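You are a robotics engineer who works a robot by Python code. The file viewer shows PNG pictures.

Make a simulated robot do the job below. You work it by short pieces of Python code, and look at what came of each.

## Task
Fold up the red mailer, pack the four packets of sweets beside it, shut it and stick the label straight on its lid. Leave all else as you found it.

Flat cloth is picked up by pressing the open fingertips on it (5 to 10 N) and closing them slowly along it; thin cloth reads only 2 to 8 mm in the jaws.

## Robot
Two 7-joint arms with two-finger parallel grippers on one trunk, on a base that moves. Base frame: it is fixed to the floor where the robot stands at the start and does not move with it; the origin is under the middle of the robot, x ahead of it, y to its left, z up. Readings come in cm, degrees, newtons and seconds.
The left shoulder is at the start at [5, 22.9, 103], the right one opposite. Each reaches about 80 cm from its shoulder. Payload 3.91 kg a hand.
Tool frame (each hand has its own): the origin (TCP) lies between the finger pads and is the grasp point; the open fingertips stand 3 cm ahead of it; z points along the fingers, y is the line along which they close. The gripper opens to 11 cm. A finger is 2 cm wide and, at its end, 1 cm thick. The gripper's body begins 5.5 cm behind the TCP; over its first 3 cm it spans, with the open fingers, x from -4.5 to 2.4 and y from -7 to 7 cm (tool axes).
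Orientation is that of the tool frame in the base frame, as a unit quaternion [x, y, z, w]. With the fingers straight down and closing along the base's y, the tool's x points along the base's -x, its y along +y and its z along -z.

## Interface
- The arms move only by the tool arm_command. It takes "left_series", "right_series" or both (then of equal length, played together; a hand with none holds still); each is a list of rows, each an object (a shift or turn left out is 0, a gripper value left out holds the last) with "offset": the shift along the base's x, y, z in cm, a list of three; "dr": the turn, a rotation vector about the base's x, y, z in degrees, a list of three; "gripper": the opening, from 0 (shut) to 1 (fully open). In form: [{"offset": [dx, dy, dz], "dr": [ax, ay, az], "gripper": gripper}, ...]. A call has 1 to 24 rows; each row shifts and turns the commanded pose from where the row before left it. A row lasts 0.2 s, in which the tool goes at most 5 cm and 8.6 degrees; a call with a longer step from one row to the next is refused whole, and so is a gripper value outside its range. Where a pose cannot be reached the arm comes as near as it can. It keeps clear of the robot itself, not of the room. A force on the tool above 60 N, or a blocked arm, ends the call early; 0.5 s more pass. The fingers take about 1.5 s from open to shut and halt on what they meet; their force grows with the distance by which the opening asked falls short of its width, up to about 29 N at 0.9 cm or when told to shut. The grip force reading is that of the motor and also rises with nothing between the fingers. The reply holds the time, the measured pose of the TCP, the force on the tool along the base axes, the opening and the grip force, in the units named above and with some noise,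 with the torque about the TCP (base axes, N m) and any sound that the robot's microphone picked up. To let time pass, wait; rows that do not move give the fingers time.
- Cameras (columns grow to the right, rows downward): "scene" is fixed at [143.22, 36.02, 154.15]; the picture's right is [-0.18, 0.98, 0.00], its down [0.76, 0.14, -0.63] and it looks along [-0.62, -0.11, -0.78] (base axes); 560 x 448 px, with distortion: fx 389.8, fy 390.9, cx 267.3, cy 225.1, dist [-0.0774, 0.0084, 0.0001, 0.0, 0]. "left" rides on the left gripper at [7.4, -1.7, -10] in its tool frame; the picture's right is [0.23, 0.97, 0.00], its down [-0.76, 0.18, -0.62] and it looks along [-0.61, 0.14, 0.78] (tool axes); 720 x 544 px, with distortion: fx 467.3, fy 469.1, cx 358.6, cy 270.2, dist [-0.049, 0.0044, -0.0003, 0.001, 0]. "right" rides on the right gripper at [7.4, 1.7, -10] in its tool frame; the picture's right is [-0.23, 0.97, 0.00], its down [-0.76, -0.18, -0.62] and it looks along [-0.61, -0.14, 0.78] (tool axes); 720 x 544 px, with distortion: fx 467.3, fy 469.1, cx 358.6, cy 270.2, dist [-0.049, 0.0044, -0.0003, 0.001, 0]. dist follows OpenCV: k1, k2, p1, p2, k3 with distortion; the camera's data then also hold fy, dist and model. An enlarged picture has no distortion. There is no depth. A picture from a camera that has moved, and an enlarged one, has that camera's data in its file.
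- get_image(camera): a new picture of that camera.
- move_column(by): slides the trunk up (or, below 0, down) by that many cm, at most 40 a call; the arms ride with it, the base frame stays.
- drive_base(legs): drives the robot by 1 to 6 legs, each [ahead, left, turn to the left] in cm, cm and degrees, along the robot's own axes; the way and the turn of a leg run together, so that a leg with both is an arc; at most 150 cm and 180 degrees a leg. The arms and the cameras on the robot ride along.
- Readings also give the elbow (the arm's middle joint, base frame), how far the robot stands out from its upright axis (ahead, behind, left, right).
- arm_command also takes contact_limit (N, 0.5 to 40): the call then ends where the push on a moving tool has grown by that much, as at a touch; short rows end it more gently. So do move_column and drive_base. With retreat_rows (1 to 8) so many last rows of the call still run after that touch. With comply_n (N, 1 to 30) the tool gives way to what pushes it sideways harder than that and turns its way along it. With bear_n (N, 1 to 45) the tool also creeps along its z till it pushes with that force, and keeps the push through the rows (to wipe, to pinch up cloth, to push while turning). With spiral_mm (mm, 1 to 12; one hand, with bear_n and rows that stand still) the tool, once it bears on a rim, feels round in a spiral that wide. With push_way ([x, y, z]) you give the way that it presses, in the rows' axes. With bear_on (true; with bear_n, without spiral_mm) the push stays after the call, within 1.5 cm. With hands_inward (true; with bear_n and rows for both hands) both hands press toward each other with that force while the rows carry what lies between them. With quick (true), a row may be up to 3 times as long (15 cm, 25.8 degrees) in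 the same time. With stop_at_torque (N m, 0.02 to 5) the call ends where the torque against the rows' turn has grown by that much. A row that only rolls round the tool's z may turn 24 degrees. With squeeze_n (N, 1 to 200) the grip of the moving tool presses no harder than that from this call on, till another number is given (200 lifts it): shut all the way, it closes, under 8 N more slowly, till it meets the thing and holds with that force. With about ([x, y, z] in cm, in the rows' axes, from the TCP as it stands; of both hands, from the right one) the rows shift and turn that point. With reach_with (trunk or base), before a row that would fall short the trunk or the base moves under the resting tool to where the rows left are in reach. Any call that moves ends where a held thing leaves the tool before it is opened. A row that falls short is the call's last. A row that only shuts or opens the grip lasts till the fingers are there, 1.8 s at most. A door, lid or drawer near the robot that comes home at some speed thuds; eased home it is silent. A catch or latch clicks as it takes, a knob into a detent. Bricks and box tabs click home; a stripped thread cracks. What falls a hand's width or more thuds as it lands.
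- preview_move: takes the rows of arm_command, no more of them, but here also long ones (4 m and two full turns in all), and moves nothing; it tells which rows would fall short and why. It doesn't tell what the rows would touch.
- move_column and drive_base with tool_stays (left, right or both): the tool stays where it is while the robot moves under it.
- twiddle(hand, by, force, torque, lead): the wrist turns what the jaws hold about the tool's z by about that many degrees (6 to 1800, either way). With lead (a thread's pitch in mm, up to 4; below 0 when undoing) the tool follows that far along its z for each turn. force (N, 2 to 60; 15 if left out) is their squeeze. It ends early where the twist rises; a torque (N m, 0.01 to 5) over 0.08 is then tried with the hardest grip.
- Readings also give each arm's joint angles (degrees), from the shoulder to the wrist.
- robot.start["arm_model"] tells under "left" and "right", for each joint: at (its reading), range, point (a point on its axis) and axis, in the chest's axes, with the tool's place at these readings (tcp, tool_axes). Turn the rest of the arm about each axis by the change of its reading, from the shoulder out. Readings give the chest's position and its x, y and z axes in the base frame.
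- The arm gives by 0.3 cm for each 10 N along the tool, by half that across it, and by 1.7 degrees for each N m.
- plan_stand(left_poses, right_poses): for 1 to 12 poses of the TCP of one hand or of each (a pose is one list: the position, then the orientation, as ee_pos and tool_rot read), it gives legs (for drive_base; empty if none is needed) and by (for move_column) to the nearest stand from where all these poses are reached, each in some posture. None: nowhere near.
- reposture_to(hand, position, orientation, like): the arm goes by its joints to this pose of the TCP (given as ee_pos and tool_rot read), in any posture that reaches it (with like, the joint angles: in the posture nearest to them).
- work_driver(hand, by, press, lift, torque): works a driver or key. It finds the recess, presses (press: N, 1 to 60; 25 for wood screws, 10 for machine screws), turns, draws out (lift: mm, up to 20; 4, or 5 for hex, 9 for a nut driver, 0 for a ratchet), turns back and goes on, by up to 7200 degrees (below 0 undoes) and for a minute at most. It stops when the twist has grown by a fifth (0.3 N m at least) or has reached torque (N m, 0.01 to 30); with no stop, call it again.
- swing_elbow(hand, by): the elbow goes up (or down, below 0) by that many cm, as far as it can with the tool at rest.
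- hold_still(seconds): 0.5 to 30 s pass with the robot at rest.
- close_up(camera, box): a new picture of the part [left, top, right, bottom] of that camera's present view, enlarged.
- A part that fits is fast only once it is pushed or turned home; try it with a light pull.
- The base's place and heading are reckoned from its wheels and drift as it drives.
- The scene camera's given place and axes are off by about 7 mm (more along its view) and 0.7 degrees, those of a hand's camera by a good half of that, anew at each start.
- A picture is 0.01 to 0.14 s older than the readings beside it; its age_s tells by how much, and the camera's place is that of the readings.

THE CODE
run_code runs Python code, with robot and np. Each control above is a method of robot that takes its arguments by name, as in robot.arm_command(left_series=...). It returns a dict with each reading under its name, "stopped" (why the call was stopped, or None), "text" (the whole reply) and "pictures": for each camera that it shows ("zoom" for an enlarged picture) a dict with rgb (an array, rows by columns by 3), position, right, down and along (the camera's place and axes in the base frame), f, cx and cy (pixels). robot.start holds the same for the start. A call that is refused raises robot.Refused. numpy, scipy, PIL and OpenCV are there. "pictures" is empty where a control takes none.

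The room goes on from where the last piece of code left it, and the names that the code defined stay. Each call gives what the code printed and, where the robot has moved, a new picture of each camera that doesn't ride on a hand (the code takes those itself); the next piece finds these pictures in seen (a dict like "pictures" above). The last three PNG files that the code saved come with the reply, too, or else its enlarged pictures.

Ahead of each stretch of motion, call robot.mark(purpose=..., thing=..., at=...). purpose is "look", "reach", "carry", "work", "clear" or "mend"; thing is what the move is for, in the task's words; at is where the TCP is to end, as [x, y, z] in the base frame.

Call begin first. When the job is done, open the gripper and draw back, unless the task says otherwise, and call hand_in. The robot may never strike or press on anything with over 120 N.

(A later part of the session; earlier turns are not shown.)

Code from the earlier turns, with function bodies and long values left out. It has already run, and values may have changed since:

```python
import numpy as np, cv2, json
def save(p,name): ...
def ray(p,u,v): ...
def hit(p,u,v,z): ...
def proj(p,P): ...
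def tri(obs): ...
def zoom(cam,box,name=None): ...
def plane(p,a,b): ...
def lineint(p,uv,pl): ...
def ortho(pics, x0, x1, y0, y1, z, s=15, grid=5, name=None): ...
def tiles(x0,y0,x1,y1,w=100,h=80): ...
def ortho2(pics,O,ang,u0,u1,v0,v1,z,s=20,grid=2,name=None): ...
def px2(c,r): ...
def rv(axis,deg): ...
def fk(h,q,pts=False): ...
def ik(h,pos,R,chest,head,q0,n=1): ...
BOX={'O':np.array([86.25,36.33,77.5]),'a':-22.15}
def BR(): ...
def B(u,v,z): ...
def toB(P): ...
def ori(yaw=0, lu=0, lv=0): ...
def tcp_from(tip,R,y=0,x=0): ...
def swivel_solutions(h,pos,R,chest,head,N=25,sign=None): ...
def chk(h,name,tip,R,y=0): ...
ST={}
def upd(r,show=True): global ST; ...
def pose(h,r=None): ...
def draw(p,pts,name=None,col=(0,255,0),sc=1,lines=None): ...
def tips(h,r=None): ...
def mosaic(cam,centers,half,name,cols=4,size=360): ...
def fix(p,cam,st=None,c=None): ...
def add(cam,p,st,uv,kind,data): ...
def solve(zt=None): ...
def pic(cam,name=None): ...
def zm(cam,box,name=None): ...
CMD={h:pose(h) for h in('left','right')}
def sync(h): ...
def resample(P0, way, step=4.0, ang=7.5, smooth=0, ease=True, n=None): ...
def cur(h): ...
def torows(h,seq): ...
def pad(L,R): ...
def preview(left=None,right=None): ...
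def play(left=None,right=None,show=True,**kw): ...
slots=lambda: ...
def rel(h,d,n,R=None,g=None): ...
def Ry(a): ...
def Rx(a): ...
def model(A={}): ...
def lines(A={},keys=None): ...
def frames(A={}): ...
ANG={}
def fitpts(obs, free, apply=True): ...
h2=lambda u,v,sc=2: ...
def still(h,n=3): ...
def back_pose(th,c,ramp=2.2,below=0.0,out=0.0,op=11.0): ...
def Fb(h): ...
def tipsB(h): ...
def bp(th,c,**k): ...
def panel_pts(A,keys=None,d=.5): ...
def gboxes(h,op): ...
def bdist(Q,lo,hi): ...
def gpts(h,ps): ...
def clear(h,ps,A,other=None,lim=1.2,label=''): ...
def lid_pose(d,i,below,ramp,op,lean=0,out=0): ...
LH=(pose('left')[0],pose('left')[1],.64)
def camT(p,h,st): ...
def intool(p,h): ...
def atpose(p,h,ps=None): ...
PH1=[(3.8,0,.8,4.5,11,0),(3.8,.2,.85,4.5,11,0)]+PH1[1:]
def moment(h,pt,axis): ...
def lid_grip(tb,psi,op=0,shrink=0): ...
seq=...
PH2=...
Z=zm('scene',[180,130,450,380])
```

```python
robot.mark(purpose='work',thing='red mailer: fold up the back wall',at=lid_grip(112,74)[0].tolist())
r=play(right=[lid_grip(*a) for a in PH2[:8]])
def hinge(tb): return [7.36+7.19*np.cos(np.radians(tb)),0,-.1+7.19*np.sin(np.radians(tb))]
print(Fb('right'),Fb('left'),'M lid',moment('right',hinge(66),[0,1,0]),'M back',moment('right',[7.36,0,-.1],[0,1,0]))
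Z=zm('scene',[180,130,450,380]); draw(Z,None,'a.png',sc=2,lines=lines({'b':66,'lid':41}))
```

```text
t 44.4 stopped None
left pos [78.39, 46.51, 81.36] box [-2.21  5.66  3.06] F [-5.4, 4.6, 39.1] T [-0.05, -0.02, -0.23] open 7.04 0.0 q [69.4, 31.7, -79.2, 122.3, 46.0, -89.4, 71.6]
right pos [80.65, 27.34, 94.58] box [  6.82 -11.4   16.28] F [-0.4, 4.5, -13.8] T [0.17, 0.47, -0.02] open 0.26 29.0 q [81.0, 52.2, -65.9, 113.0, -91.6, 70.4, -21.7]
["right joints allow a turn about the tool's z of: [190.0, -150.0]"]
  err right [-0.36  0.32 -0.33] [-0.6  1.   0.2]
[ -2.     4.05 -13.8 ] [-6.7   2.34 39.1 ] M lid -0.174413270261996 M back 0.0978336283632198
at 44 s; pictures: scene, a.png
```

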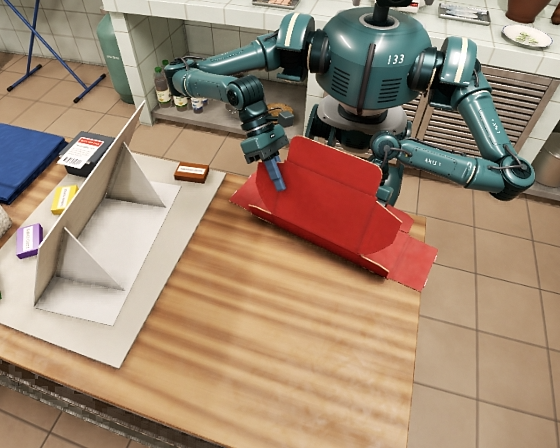

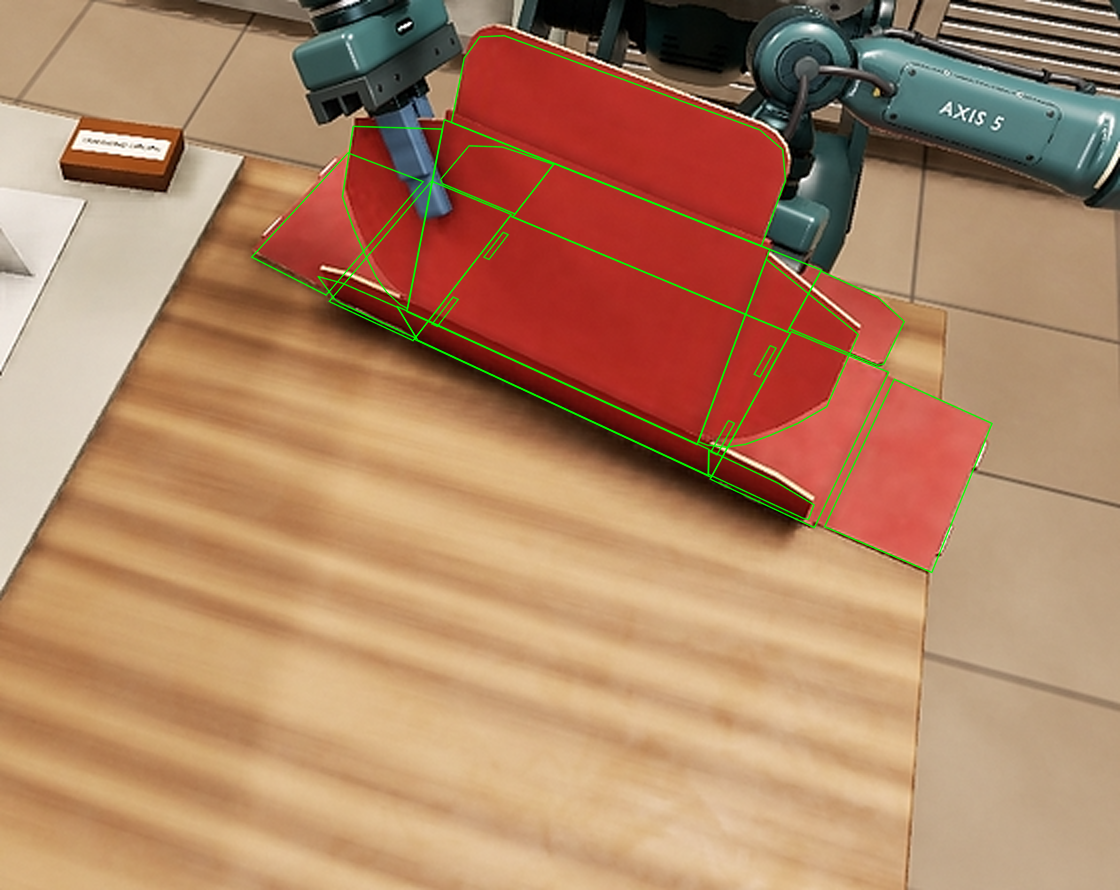

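```python
seq=[lid_grip(tb,psi,shrink=s) for (tb,psi),s in zip(PH2[8:],(.3,.45,.5,.5,.5,.5))]
r=play(right=seq+[seq[-1]]*3)
print(Fb('right'),Fb('left'),'M lid',moment('right',hinge(112),[0,1,0]),'M back',moment('right',[7.36,0,-.1],[0,1,0]))
Z=zm('scene',[180,130,450,380]); draw(Z,None,'a.png',sc=2,lines=lines({'b':112,'lid':-38}))
L3=pic('left'); draw(L3,None,'b.png',lines=lines({'b':112,'lid':-38}))
```

```text
t 46.2 stopped None
left pos [78.28, 46.21, 81.27] box [-2.21  5.34  2.97] F [-5.9, 4.5, 38.7] T [0.14, -0.1, -0.58] open 7.04 0.2 q [69.4, 31.7, -79.3, 122.3, 46.1, -89.1, 70.9]
right pos [81.7, 26.57, 94.82] box [  8.08 -11.74  16.52] F [5.6, -1.8, -6.6] T [-0.15, -0.9, -0.33] open 0.31 29.4 q [80.9, 44.7, -63.9, 91.1, -68.1, 84.6, -23.8]
["right joints allow a turn about the tool's z of: [230.0, -150.0]"]
  err right [ 0.3  -0.02  0.22] [ 0.1 -2.1 -0.6]
[ 5.87  0.35 -6.6 ] [-7.13  2.06 38.7 ] M lid -0.08370879671387021 M back 0.12998033660174813
at 46 s; pictures: scene, a.png, b.png
```

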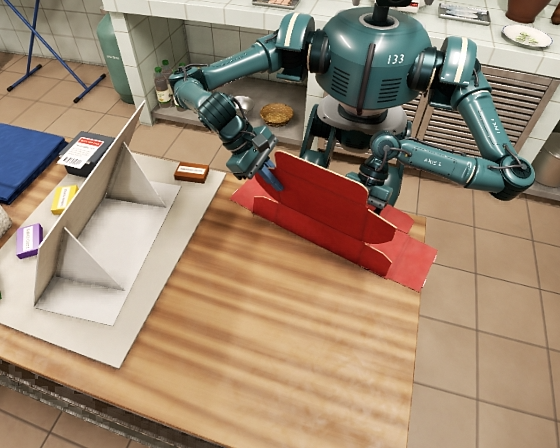

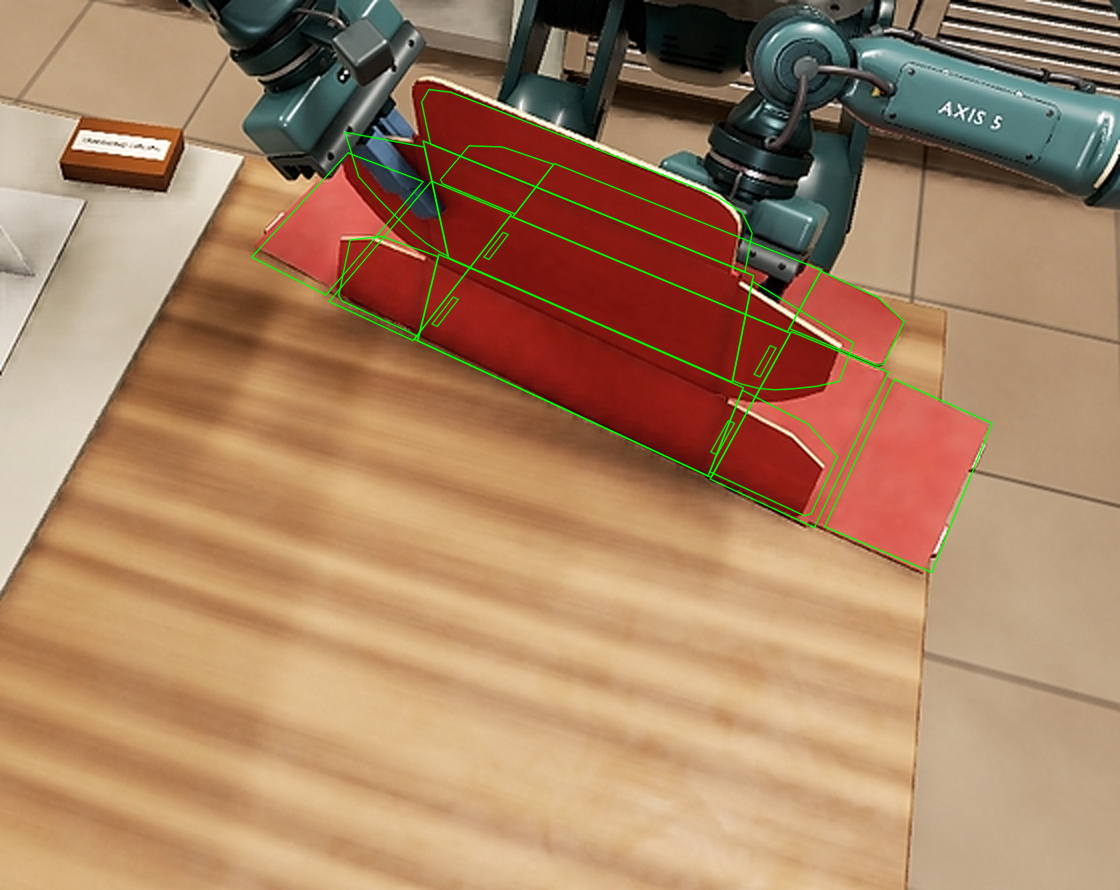

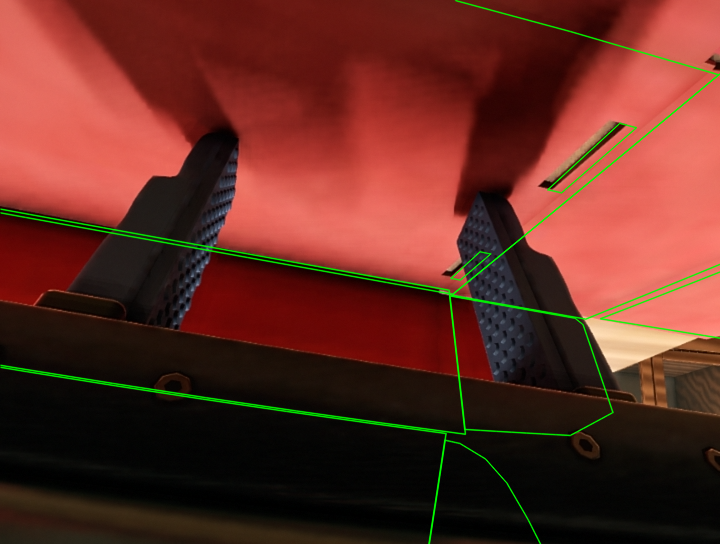

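```python
ANG.update({'b':108,'lid':-34})
fitpts([(Z,h2(824,467),'beL',(12.72,18.2,-.12)),(Z,h2(793,434),'beL',(14.03,15.8,-.12)),(Z,h2(841,346),'dL',(26.1,16.64,-.12)),(Z,h2(341,238),'beR',(12.72,-18.2,-.12)),(Z,h2(376,236),'beR',(14.03,-15.8,-.12)),
 (Z,h2(921,571),'iL',(6.82,26.22)),(Z,h2(985,424),'iL',(-6.82,26.22)),(Z,h2(739,283),'dL',(28.3,10.5,-.12)),(Z,h2(898,322),'feL',(-12.7,18.2))],['x','y','a','b','lid'])
draw(Z,None,'a.png',sc=2,lines=lines(ANG))
print('M lid',moment('right',hinge(ANG['b']),[0,1,0]),'M back',moment('right',[7.36,0,-.1],[0,1,0]))
```

```text
{'x': np.float64(78.2), 'y': np.float64(40.14), 'a': np.float64(-22.25), 'b': np.float64(103.27), 'lid': np.float64(-27.45)} res [0.24 0.2  0.08 0.03 0.37 0.15 0.14 0.07 0.23]
M lid -0.1497189124825078 M back 0.15173960469206138
at 46 s; pictures: a.png
```

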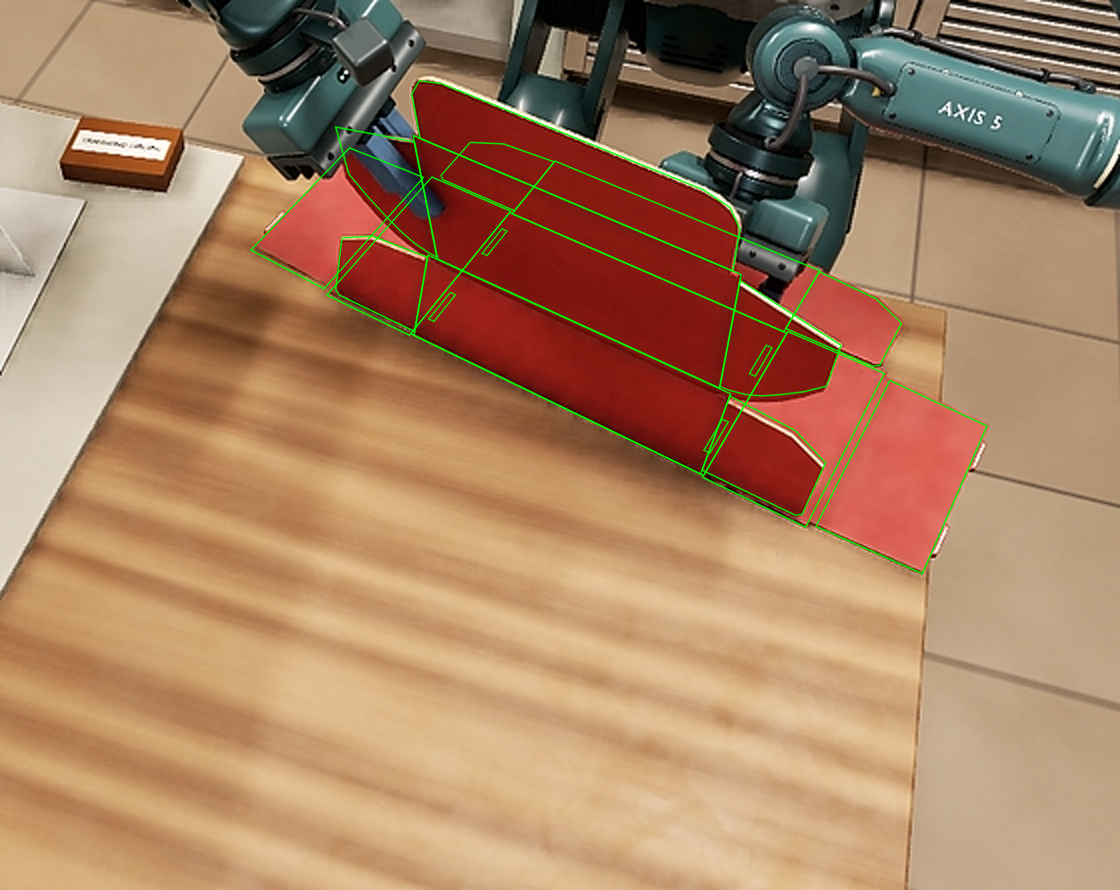

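```python
p,R=CMD['right']; eu=BR()[:,0]; ev=BR()[:,1]
R1_=rv(ev,2)@R; p1=p-eu*.25
robot.mark(purpose='work',thing='red mailer: over-fold the back wall',at=p1.tolist())
r=play(right=[(p1,R1_,0),(p1,R1_,0)],show=False)
Z0=zm('scene',[180,130,450,380]); print('M back',moment('right',[7.36,0,-.1],[0,1,0]))
robot.mark(purpose='clear',thing='red mailer: lid',at=(p1+eu*1.2).tolist())
r=play(right=[(p1+eu*.4,R1_,.25),(p1+eu*.8,R1_,.5),(p1+eu*1.2,R1_,.75),(p1+eu*1.2,R1_,1)])
Z=zm('scene',[180,130,450,380]); draw(Z0,None,'a.png',sc=2,lines=lines({'b':108,'lid':-34})); draw(Z,None,'b.png',sc=2,lines=lines({'b':90,'lid':-17}))
R3=atpose(pic('right'),'right'); draw(R3,None,'c.png',lines=lines({'b':90,'lid':-17}))
```

```text
M back 0.400197177536904
t 49.0 stopped None
left pos [78.27, 46.21, 81.27] box [-2.24  5.65  2.97] F [-5.0, 3.4, 37.8] T [0.15, -0.18, -0.61] open 7.04 0.3 q [69.4, 31.7, -79.4, 122.3, 46.0, -89.0, 70.9]
right pos [82.26, 26.48, 94.72] box [  8.93 -11.1   16.42] F [0.6, 0.0, 0.5] T [0.0, -0.04, 0.01] open 11.03 0.7 q [81.0, 42.4, -64.1, 86.0, -65.8, 87.4, -25.3]
["right joints allow a turn about the tool's z of: [230.0, -150.0]"]
  err right [-0.1   0.12  0.12] [ 0.1 -0.3  0.4]
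at 49 s; pictures: scene, a.png, b.png, c.png
```

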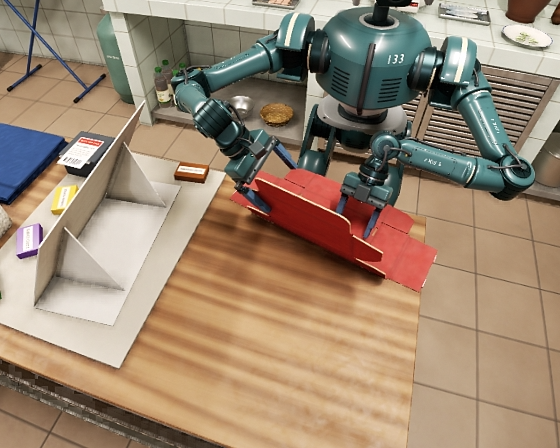

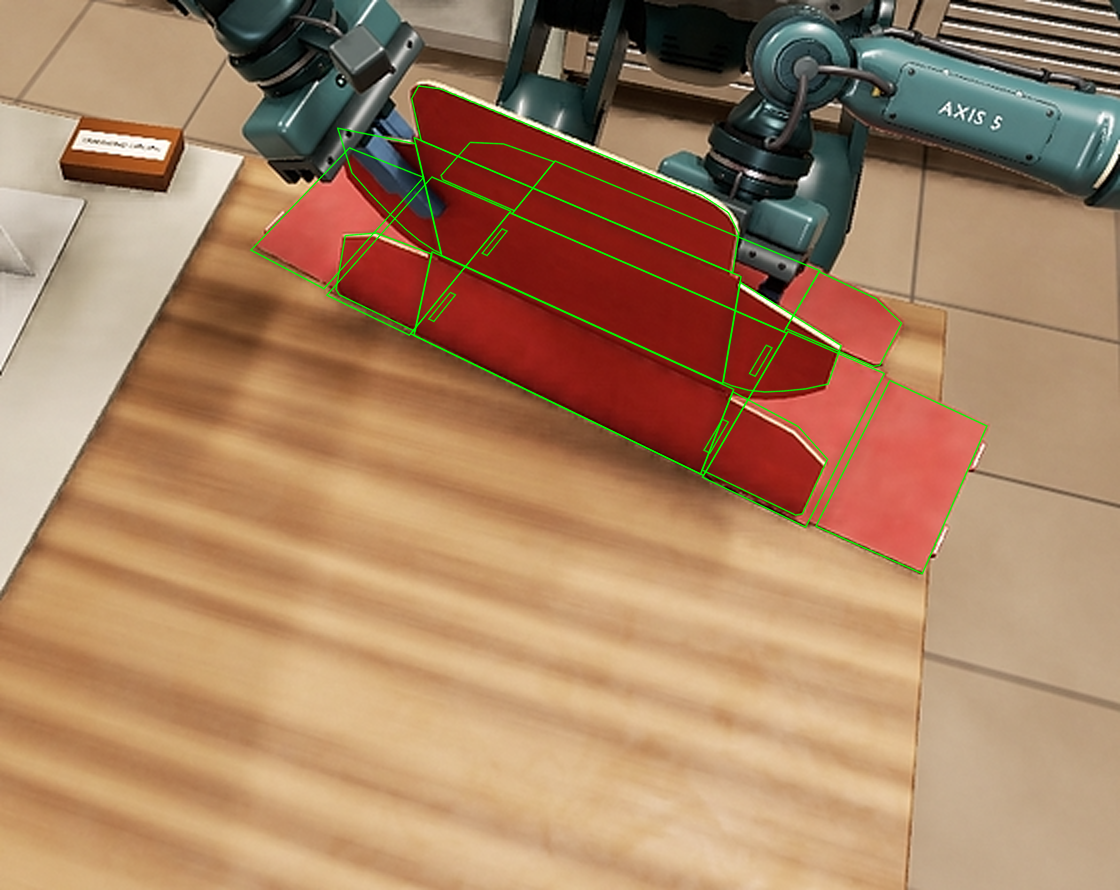

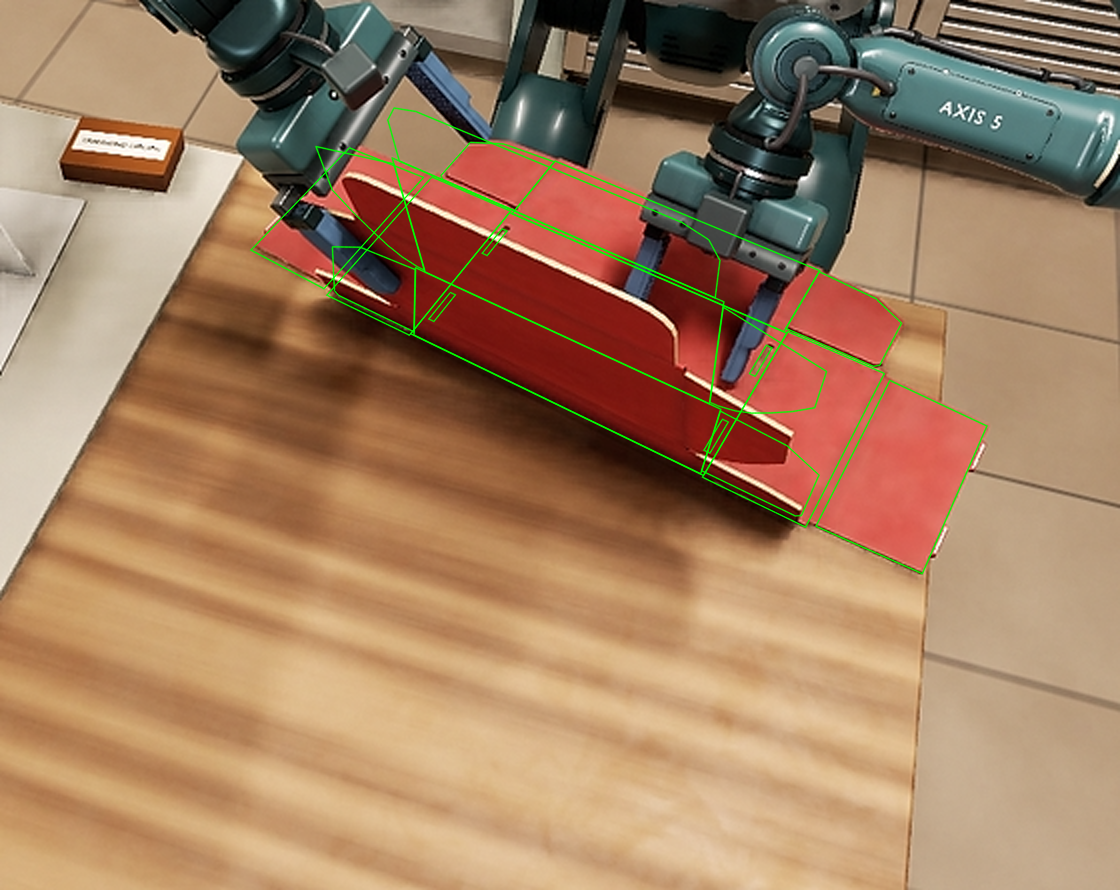

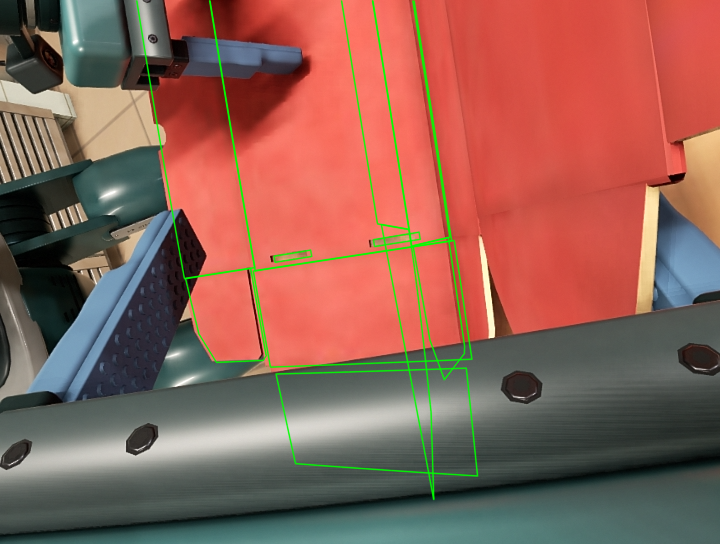

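```python
ANG.update({'b':63,'lid':5})
fitpts([(Z,h2(801,510),'beL',(12.72,18.2,-.12)),(Z,h2(696,454),'beL',(14.36,11.27,-.12)),(Z,h2(793,434),'dL',(26.1,16.64,-.12)),(Z,h2(686,373),'dL',(28.3,10.5,-.12)),(Z,h2(316,271),'beR',(12.72,-18.2,-.12)),
 (Z,h2(925,571),'iL',(6.82,26.22)),(Z,h2(987,424),'iL',(-6.82,26.22)),(Z,h2(901,323),'feL',(-12.7,18.2)),(R3,(481,236),'lid',(14.55,-10.5)),(R3,(647,186),'lid',(28.3,-10.5)),(R3,(249,268),'f',(-7.7,-11.4))],['x','y','a','b','lid'])
draw(Z,None,'a.png',sc=2,lines=lines(ANG)); draw(R3,None,'b.png',lines=lines(ANG))
clear('right',cur('right'),ANG)
Zc=zm('scene',[225,180,315,252],'c.png')
```

```text
{'x': np.float64(78.0), 'y': np.float64(40.2), 'a': np.float64(-22.54), 'b': np.float64(62.53), 'lid': np.float64(6.28)} res [0.14 0.1  0.12 0.13 0.2  0.24 0.06 0.12 0.76 0.02 0.17]
 zmin 11.4 f+/lid 0.67; f+/dR 0.67; F+/lid 0.61; F+/dR 0.50; body/dR 0.54
at 49 s; pictures: a.png, b.png, c.png
```

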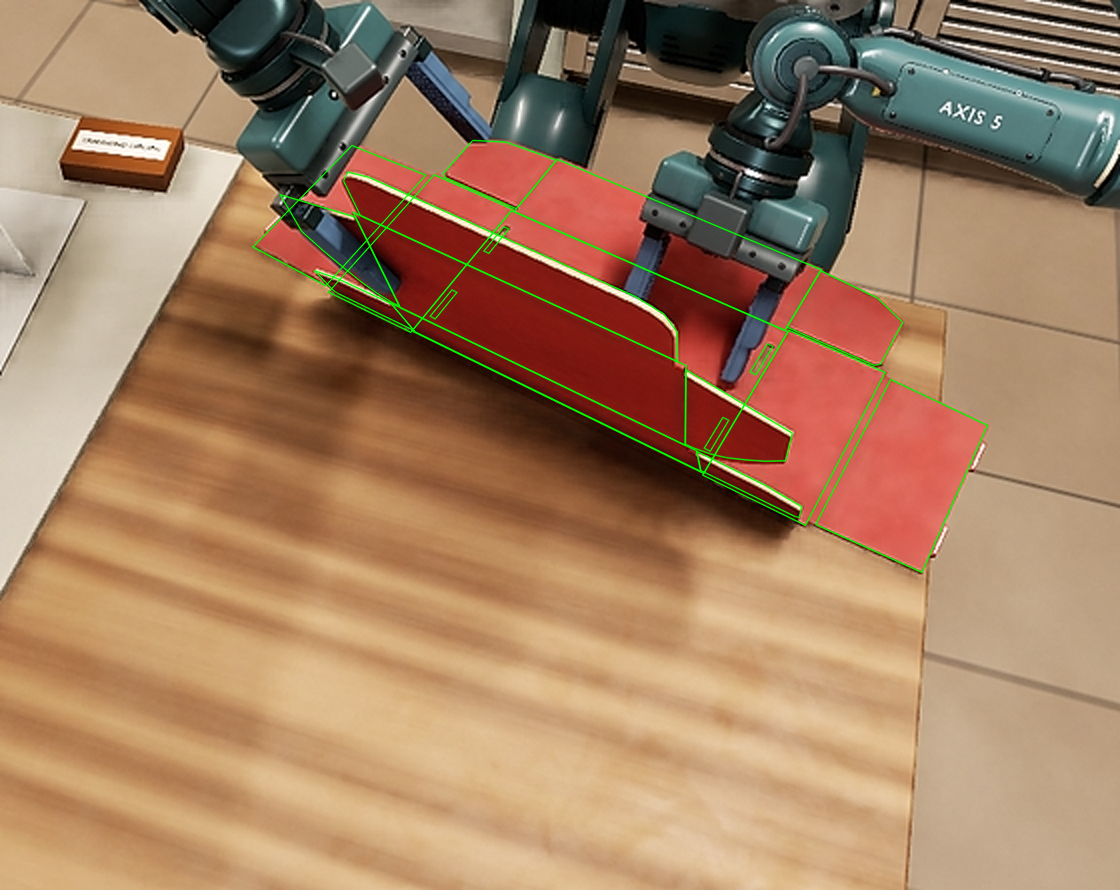

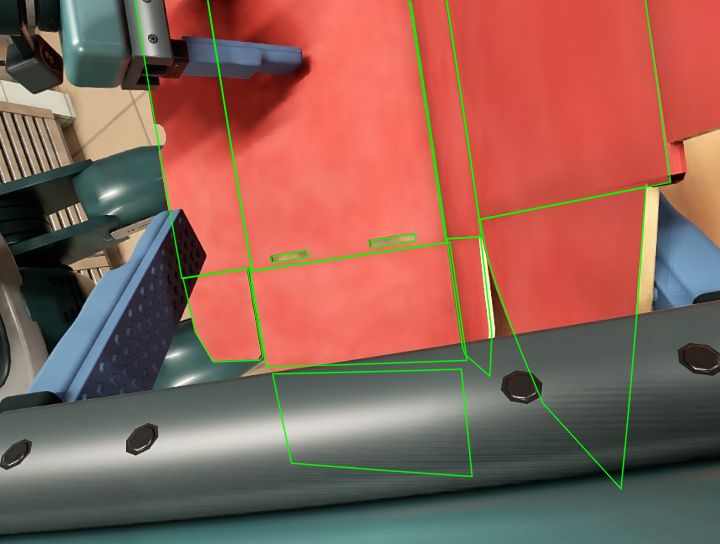

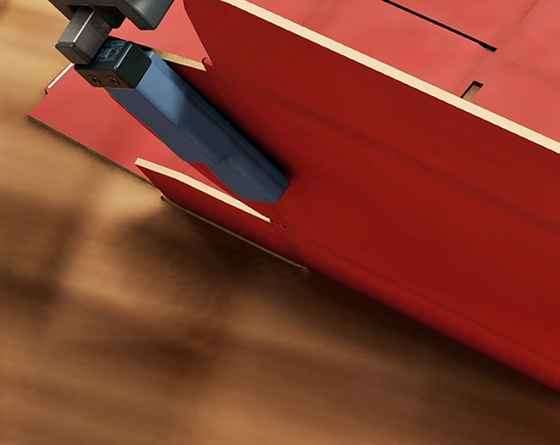

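```python
p,R=CMD['right']
robot.mark(purpose='mend',thing='red mailer: over-fold the back wall further',at=toB(p).tolist() and p.tolist())
p1=p-eu*.3-[0,0,.2]
r=play(right=[(p,R,.75),(p,R,.5),(p1,R,.3),(p1,R,.1),(p1,R,0),(p1,R,0),(p1,R,0)])
Z=zm('scene',[180,130,450,380])
P,Q=pose('right'); Pb=toB(P); Qb=BR().T@Q
psi=np.degrees(np.arctan2(Qb[0,1],-Qb[2,1])); print('psi',psi,Qb)
def tb_of(Pb,Qb):
    ts=np.arange(60,170,.1); d=[abs((np.array(hinge(t))+[0,0,0]-Pb*[1,0,1])@(Qb[:,1]*[1,0,1])) for t in ts]; return ts[np.argmin(d)]
tb=tb_of(Pb,Qb); print(tb,Fb('right'))
draw(Z,None,'a.png',sc=2,lines=lines({'b':tb,'lid':psi-tb}))
```

```text
t 52.7 stopped None
left pos [78.28, 46.2, 81.27] box [-2.04  5.65  2.97] F [-6.2, 4.0, 38.2] T [0.16, -0.14, -0.6] open 7.04 0.0 q [69.5, 31.7, -79.3, 122.3, 46.1, -89.1, 70.9]
right pos [82.25, 26.37, 94.19] box [  9.23 -11.14  15.89] F [4.7, -1.2, -1.3] T [-0.37, -0.61, -0.25] open 0.29 28.6 q [80.4, 43.2, -64.3, 87.8, -67.1, 86.0, -24.8]
["right joints allow a turn about the tool's z of: [230.0, -150.0]"]
  err right [ 0.24  0.01 -0.21] [-0.1 -1.6 -0.4]
psi 73.61643129640662 [[ 0.15  0.96 -0.24]
 [ 0.82  0.02  0.57]
 [ 0.55 -0.28 -0.79]]
95.80000000000051 [ 4.8   0.69 -1.3 ]
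at 53 s; pictures: scene, a.png
```

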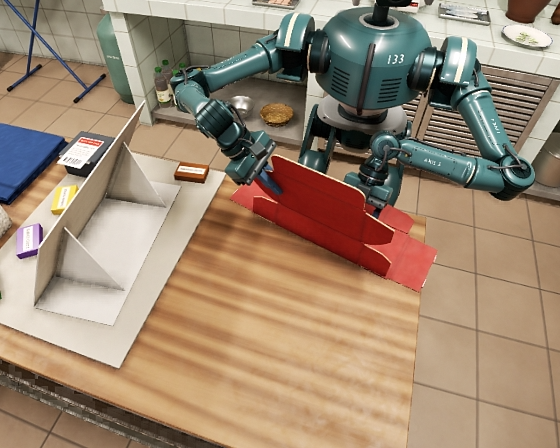

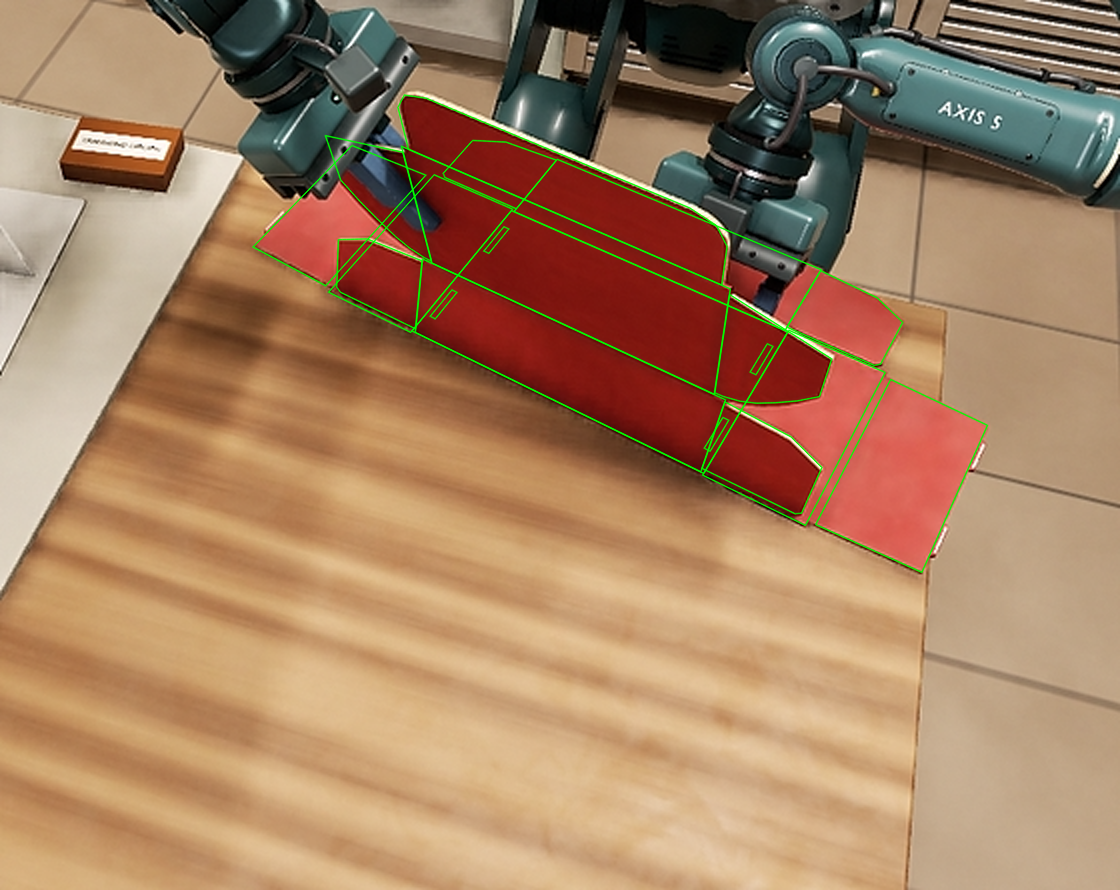

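```python
def Tw(A,k):
    T=frames(A)[k]; return BR()@T[0], BOX['O']+BR()@T[1]
def ride(ps,A0,A1,k):
    R0,t0=Tw(A0,k);R1,t1=Tw(A1,k); D=R1@R0.T
    return (D@(ps[0]-t0)+t1, D@ps[1], ps[2])
G0=cur('right'); A0={'b':96,'lid':73.6-96}
path=[(103,74),(111,75),(119,76),(126,77),(132,78),(137,79)]
seq=[ride(G0,A0,{'b':a,'lid':b-a},'lid') for a,b in path]
LH=(pose('left')[0],pose('left')[1],.64)
clear('left',LH,{'b':137,'lid':-58},lim=2); clear('right',seq[-1],{'b':137,'lid':-58},LH,lim=.3)
robot.mark(purpose='work',thing='red mailer: over-fold the back wall',at=seq[-1][0].tolist())
r=play(right=seq+[seq[-1]]*3)
P,Q=pose('right'); Pb=toB(P); Qb=BR().T@Q; psi=np.degrees(np.arctan2(Qb[0,1],-Qb[2,1])); tb=tb_of(Pb,Qb); print(tb,psi,Fb('right'),Fb('left'))
print('M lid',moment('right',hinge(tb),[0,1,0]),'M back',moment('right',[7.36,0,-.1],[0,1,0]))
Z=zm('scene',[180,130,450,380]); draw(Z,None,'a.png',sc=2,lines=lines({'b':tb,'lid':psi-tb}))
```

```text
zmin -0.1 f+/base -0.06; f+/sL 1.32; f-/base 0.33
 zmin 10.9 f+/lid -0.23; f+/dR -0.23; f-/lid 0.19; f-/dR 0.17; F+/lid -0.14; F+/dR -0.16; F-/lid 0.16; F-/dR 0.01
t 54.6 stopped None
left pos [78.28, 46.2, 81.27] box [-2.04  5.65  2.97] F [-5.3, 3.8, 38.5] T [0.15, -0.09, -0.59] open 7.04 0.0 q [69.2, 31.7, -79.5, 122.3, 45.7, -88.9, 70.9]
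right pos [77.29, 28.42, 92.63] box [  3.86 -11.15  14.33] F [7.8, -3.5, 0.1] T [-0.63, -0.9, -0.22] open 0.31 29.3 q [78.0, 50.1, -65.5, 105.8, -72.4, 77.4, -18.1]
["right joints allow a turn about the tool's z of: [200.0, -150.0]"]
  err right [0.24 0.   0.29] [-0.3 -2.3 -0.7]
136.7000000000011 79.6469983034362 [ 8.55 -0.24  0.1 ] [-6.35  1.48 38.5 ]
M lid -0.26273330332514544 M back 0.1638976087996189
at 55 s; pictures: scene, a.png
```

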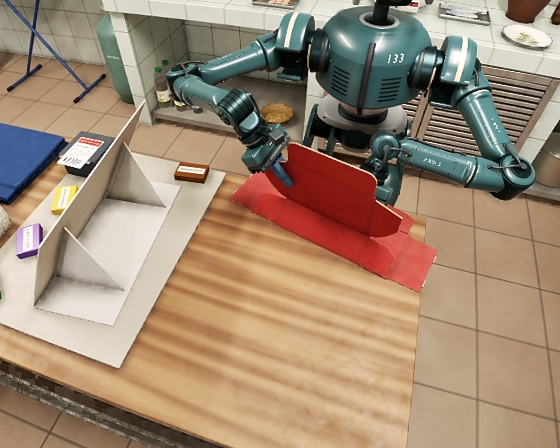

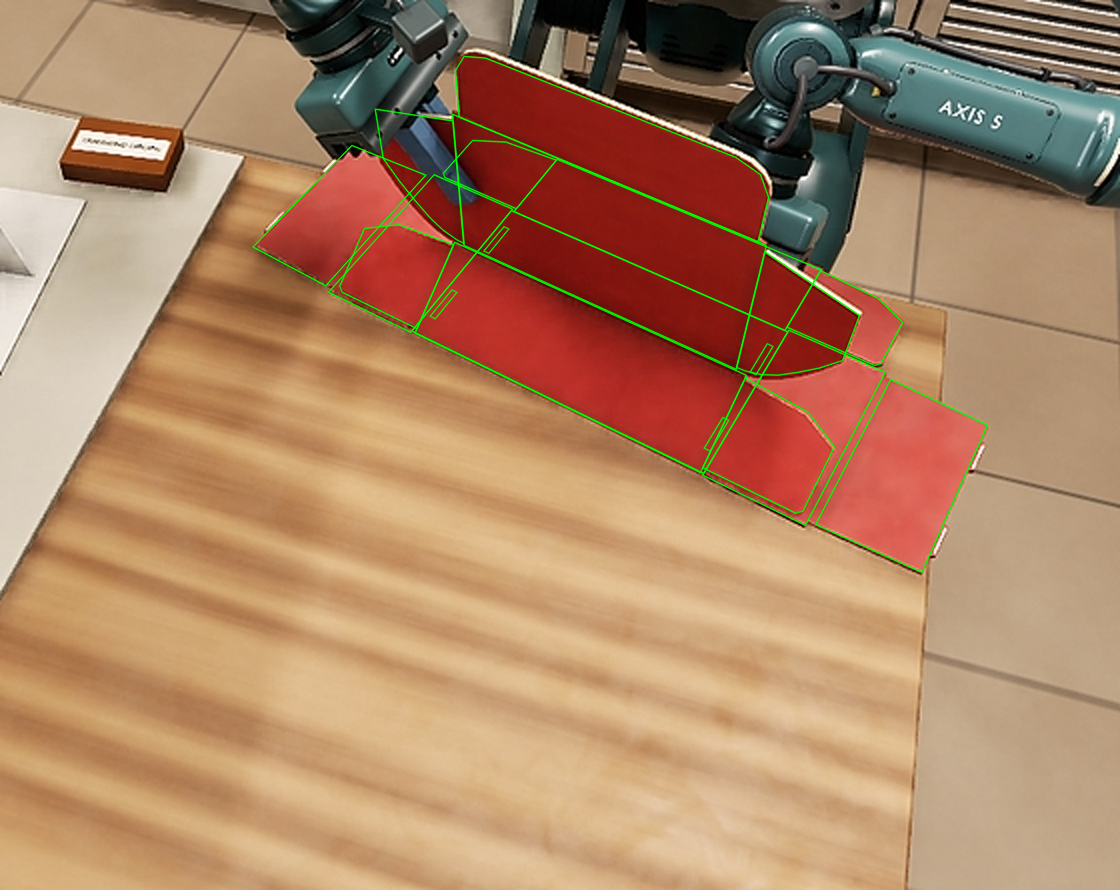

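```python
path=[(128,78),(117,77),(105,75),(95,74)]
seq=[ride(G0,A0,{'b':a,'lid':b-a},'lid') for a,b in path]
p,R,_=seq[-1]; p=p+eu*.3
robot.mark(purpose='clear',thing='red mailer: lid',at=p.tolist())
r=play(right=seq+[(p,R,.3),(p,R,.6),(p,R,.6)])
Z=zm('scene',[180,130,450,380]); draw(Z,None,'a.png',sc=2,lines=lines({'b':90,'lid':-17}))
R3=atpose(pic('right'),'right'); draw(R3,None,'c.png',lines=lines({'b':90,'lid':-17}))
```

```text
t 56.7 stopped None
left pos [78.28, 46.2, 81.27] box [-2.04  5.65  2.97] F [-5.0, 3.0, 37.5] T [0.1, -0.17, -0.55] open 7.04 0.7 q [69.2, 31.7, -79.6, 122.2, 45.6, -88.9, 71.0]
right pos [82.3, 26.51, 94.5] box [  9.22 -10.99  16.2 ] F [0.9, 0.1, 1.0] T [0.0, 0.02, 0.02] open 6.62 0.1 q [80.8, 42.5, -64.7, 86.0, -66.0, 86.7, -25.8]
["right joints allow a turn about the tool's z of: [230.0, -150.0]"]
  err right [-0.13  0.16  0.07] [ 0.1 -0.3  0.1]
at 57 s; pictures: scene, a.png, c.png
```

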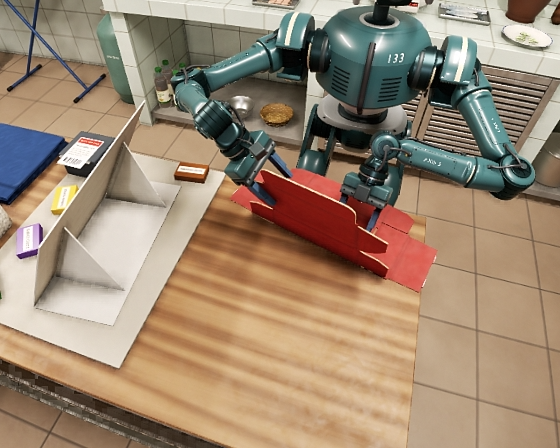

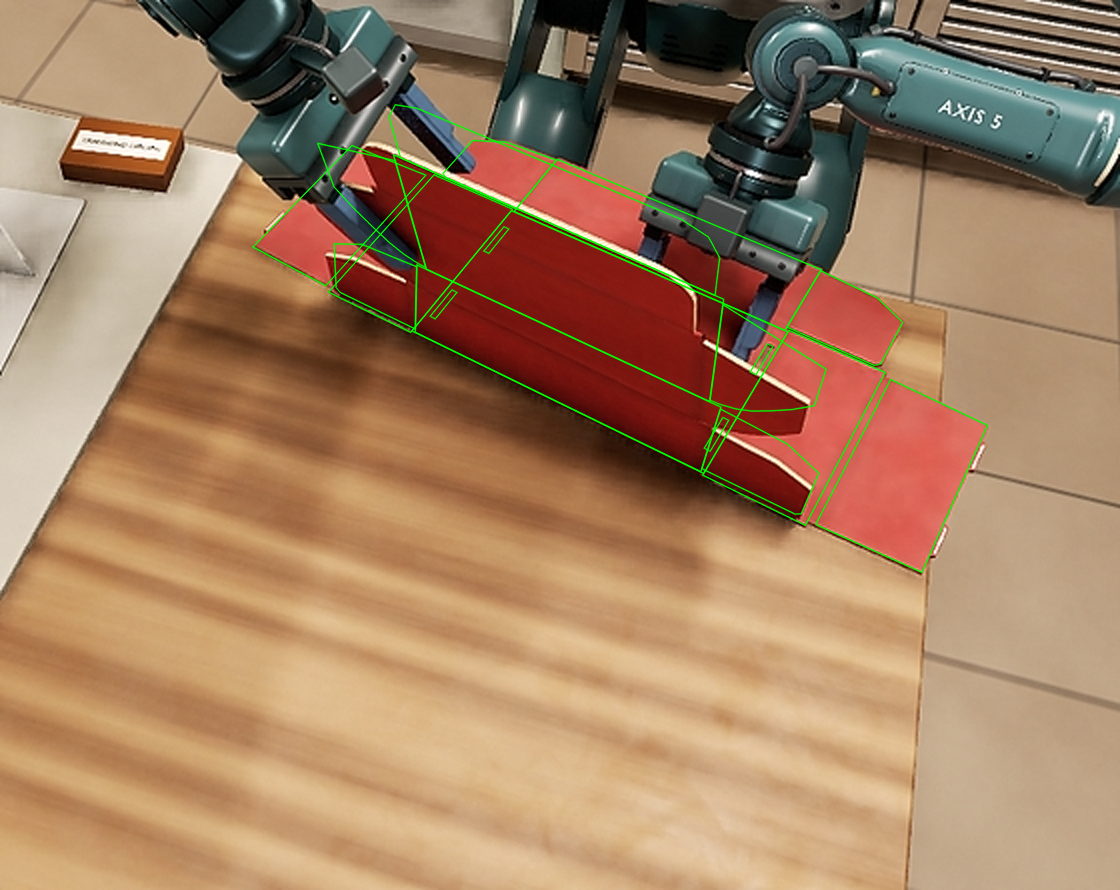

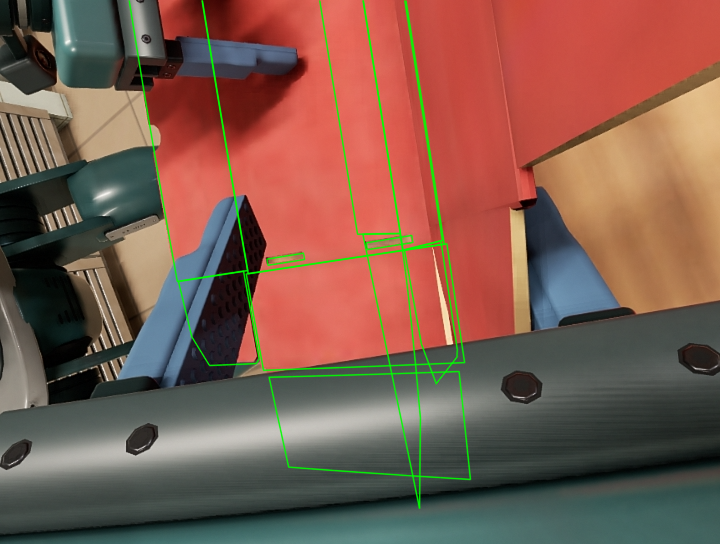

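```python
ANG.update({'b':76,'lid':-5})
fitpts([(Z,h2(811,488),'beL',(12.72,18.2,-.12)),(Z,h2(713,429),'beL',(14.36,11.27,-.12)),(Z,h2(809,402),'dL',(26.1,16.64,-.12)),(Z,h2(704,341),'dL',(28.3,10.5,-.12)),(Z,h2(327,255),'beR',(12.72,-18.2,-.12)),(Z,h2(405,280),'beR',(14.36,-11.27,-.12)),
 (R3,(434,248),'beR',(14.36,-11.3)),(R3,(511,210),'lid',(28.3,-10.5))],['b','lid'])
clear('right',cur('right'),ANG)
r=upd(robot.hold_still(seconds=1.5)); print(Fb('right'),moment('right',[7.36,0,-.1],[0,1,0]))
Z2=zm('scene',[180,130,450,380]); draw(Z2,None,'a.png',sc=2,lines=lines(ANG))
Zc=zm('right',[460,150,620,340],'c.png')
```

```text
{'b': np.float64(78.77), 'lid': np.float64(-9.85)} res [0.07 0.28 0.07 0.14 0.19 0.08 0.12 0.02]
 zmin 11.9 f+/lid 0.63; f+/dR 0.63; F+/lid 0.59; F+/dR 0.45; body/dR 0.38; bump/dR 1.00; cam/t 0.41
t 58.2 stopped None
left pos [78.28, 46.2, 81.27] box [-2.04  5.65  2.97] F [-4.5, 3.4, 37.5] T [0.15, -0.15, -0.53] open 7.04 0.1 q [69.2, 31.7, -79.6, 122.2, 45.6, -88.9, 71.0]
right pos [82.3, 26.49, 94.5] box [  9.23 -11.01  16.2 ] F [0.4, 0.6, 0.4] T [-0.01, -0.02, 0.02] open 6.62 0.1 q [80.9, 42.5, -64.7, 86.0, -66.0, 86.7, -25.8]
[0.14 0.71 0.4 ] -0.0070687073369851035
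at 58 s; pictures: scene, a.png, c.png
```

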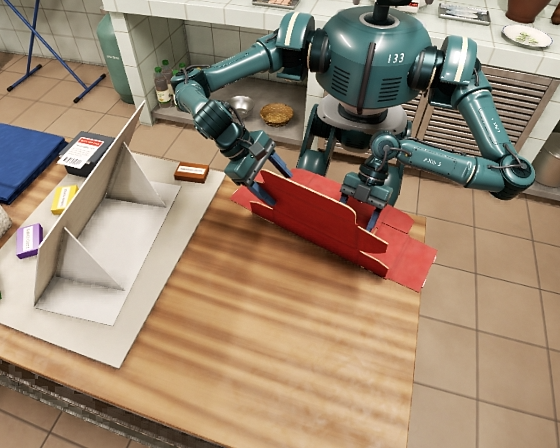

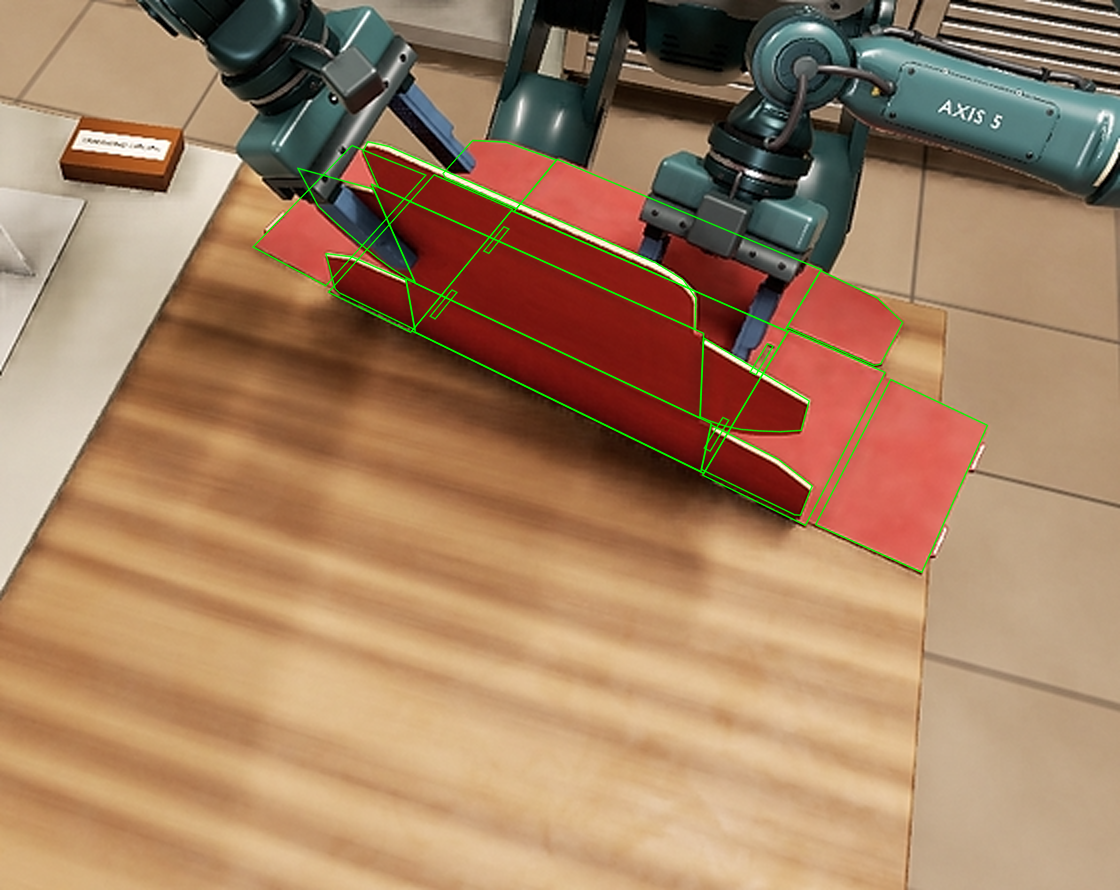

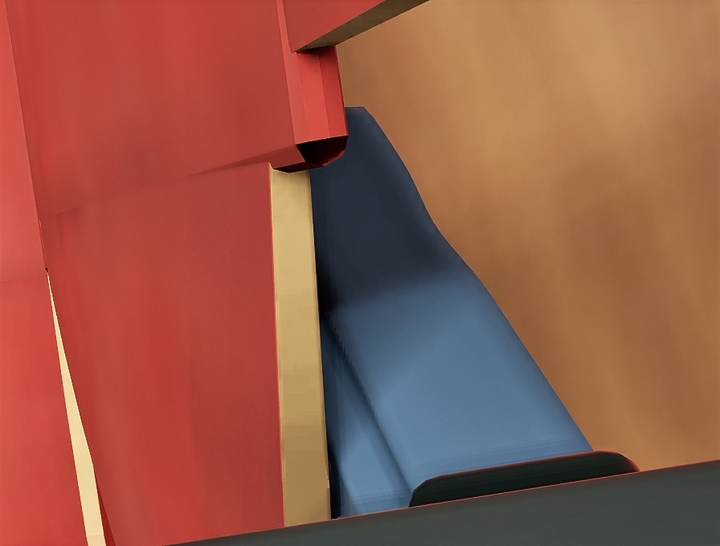

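```python
p,R=CMD['right']
r=play(right=[(p,R,1),(p,R,1),(p,R,1)],show=False)
Z=zm('scene',[180,130,450,380]); draw(Z,None,'a.png',sc=2,lines=lines(ANG))
R3=atpose(pic('right'),'right'); draw(R3,None,'c.png',lines=lines(ANG))
```

```text
at 60 s; pictures: scene, a.png, c.png
```

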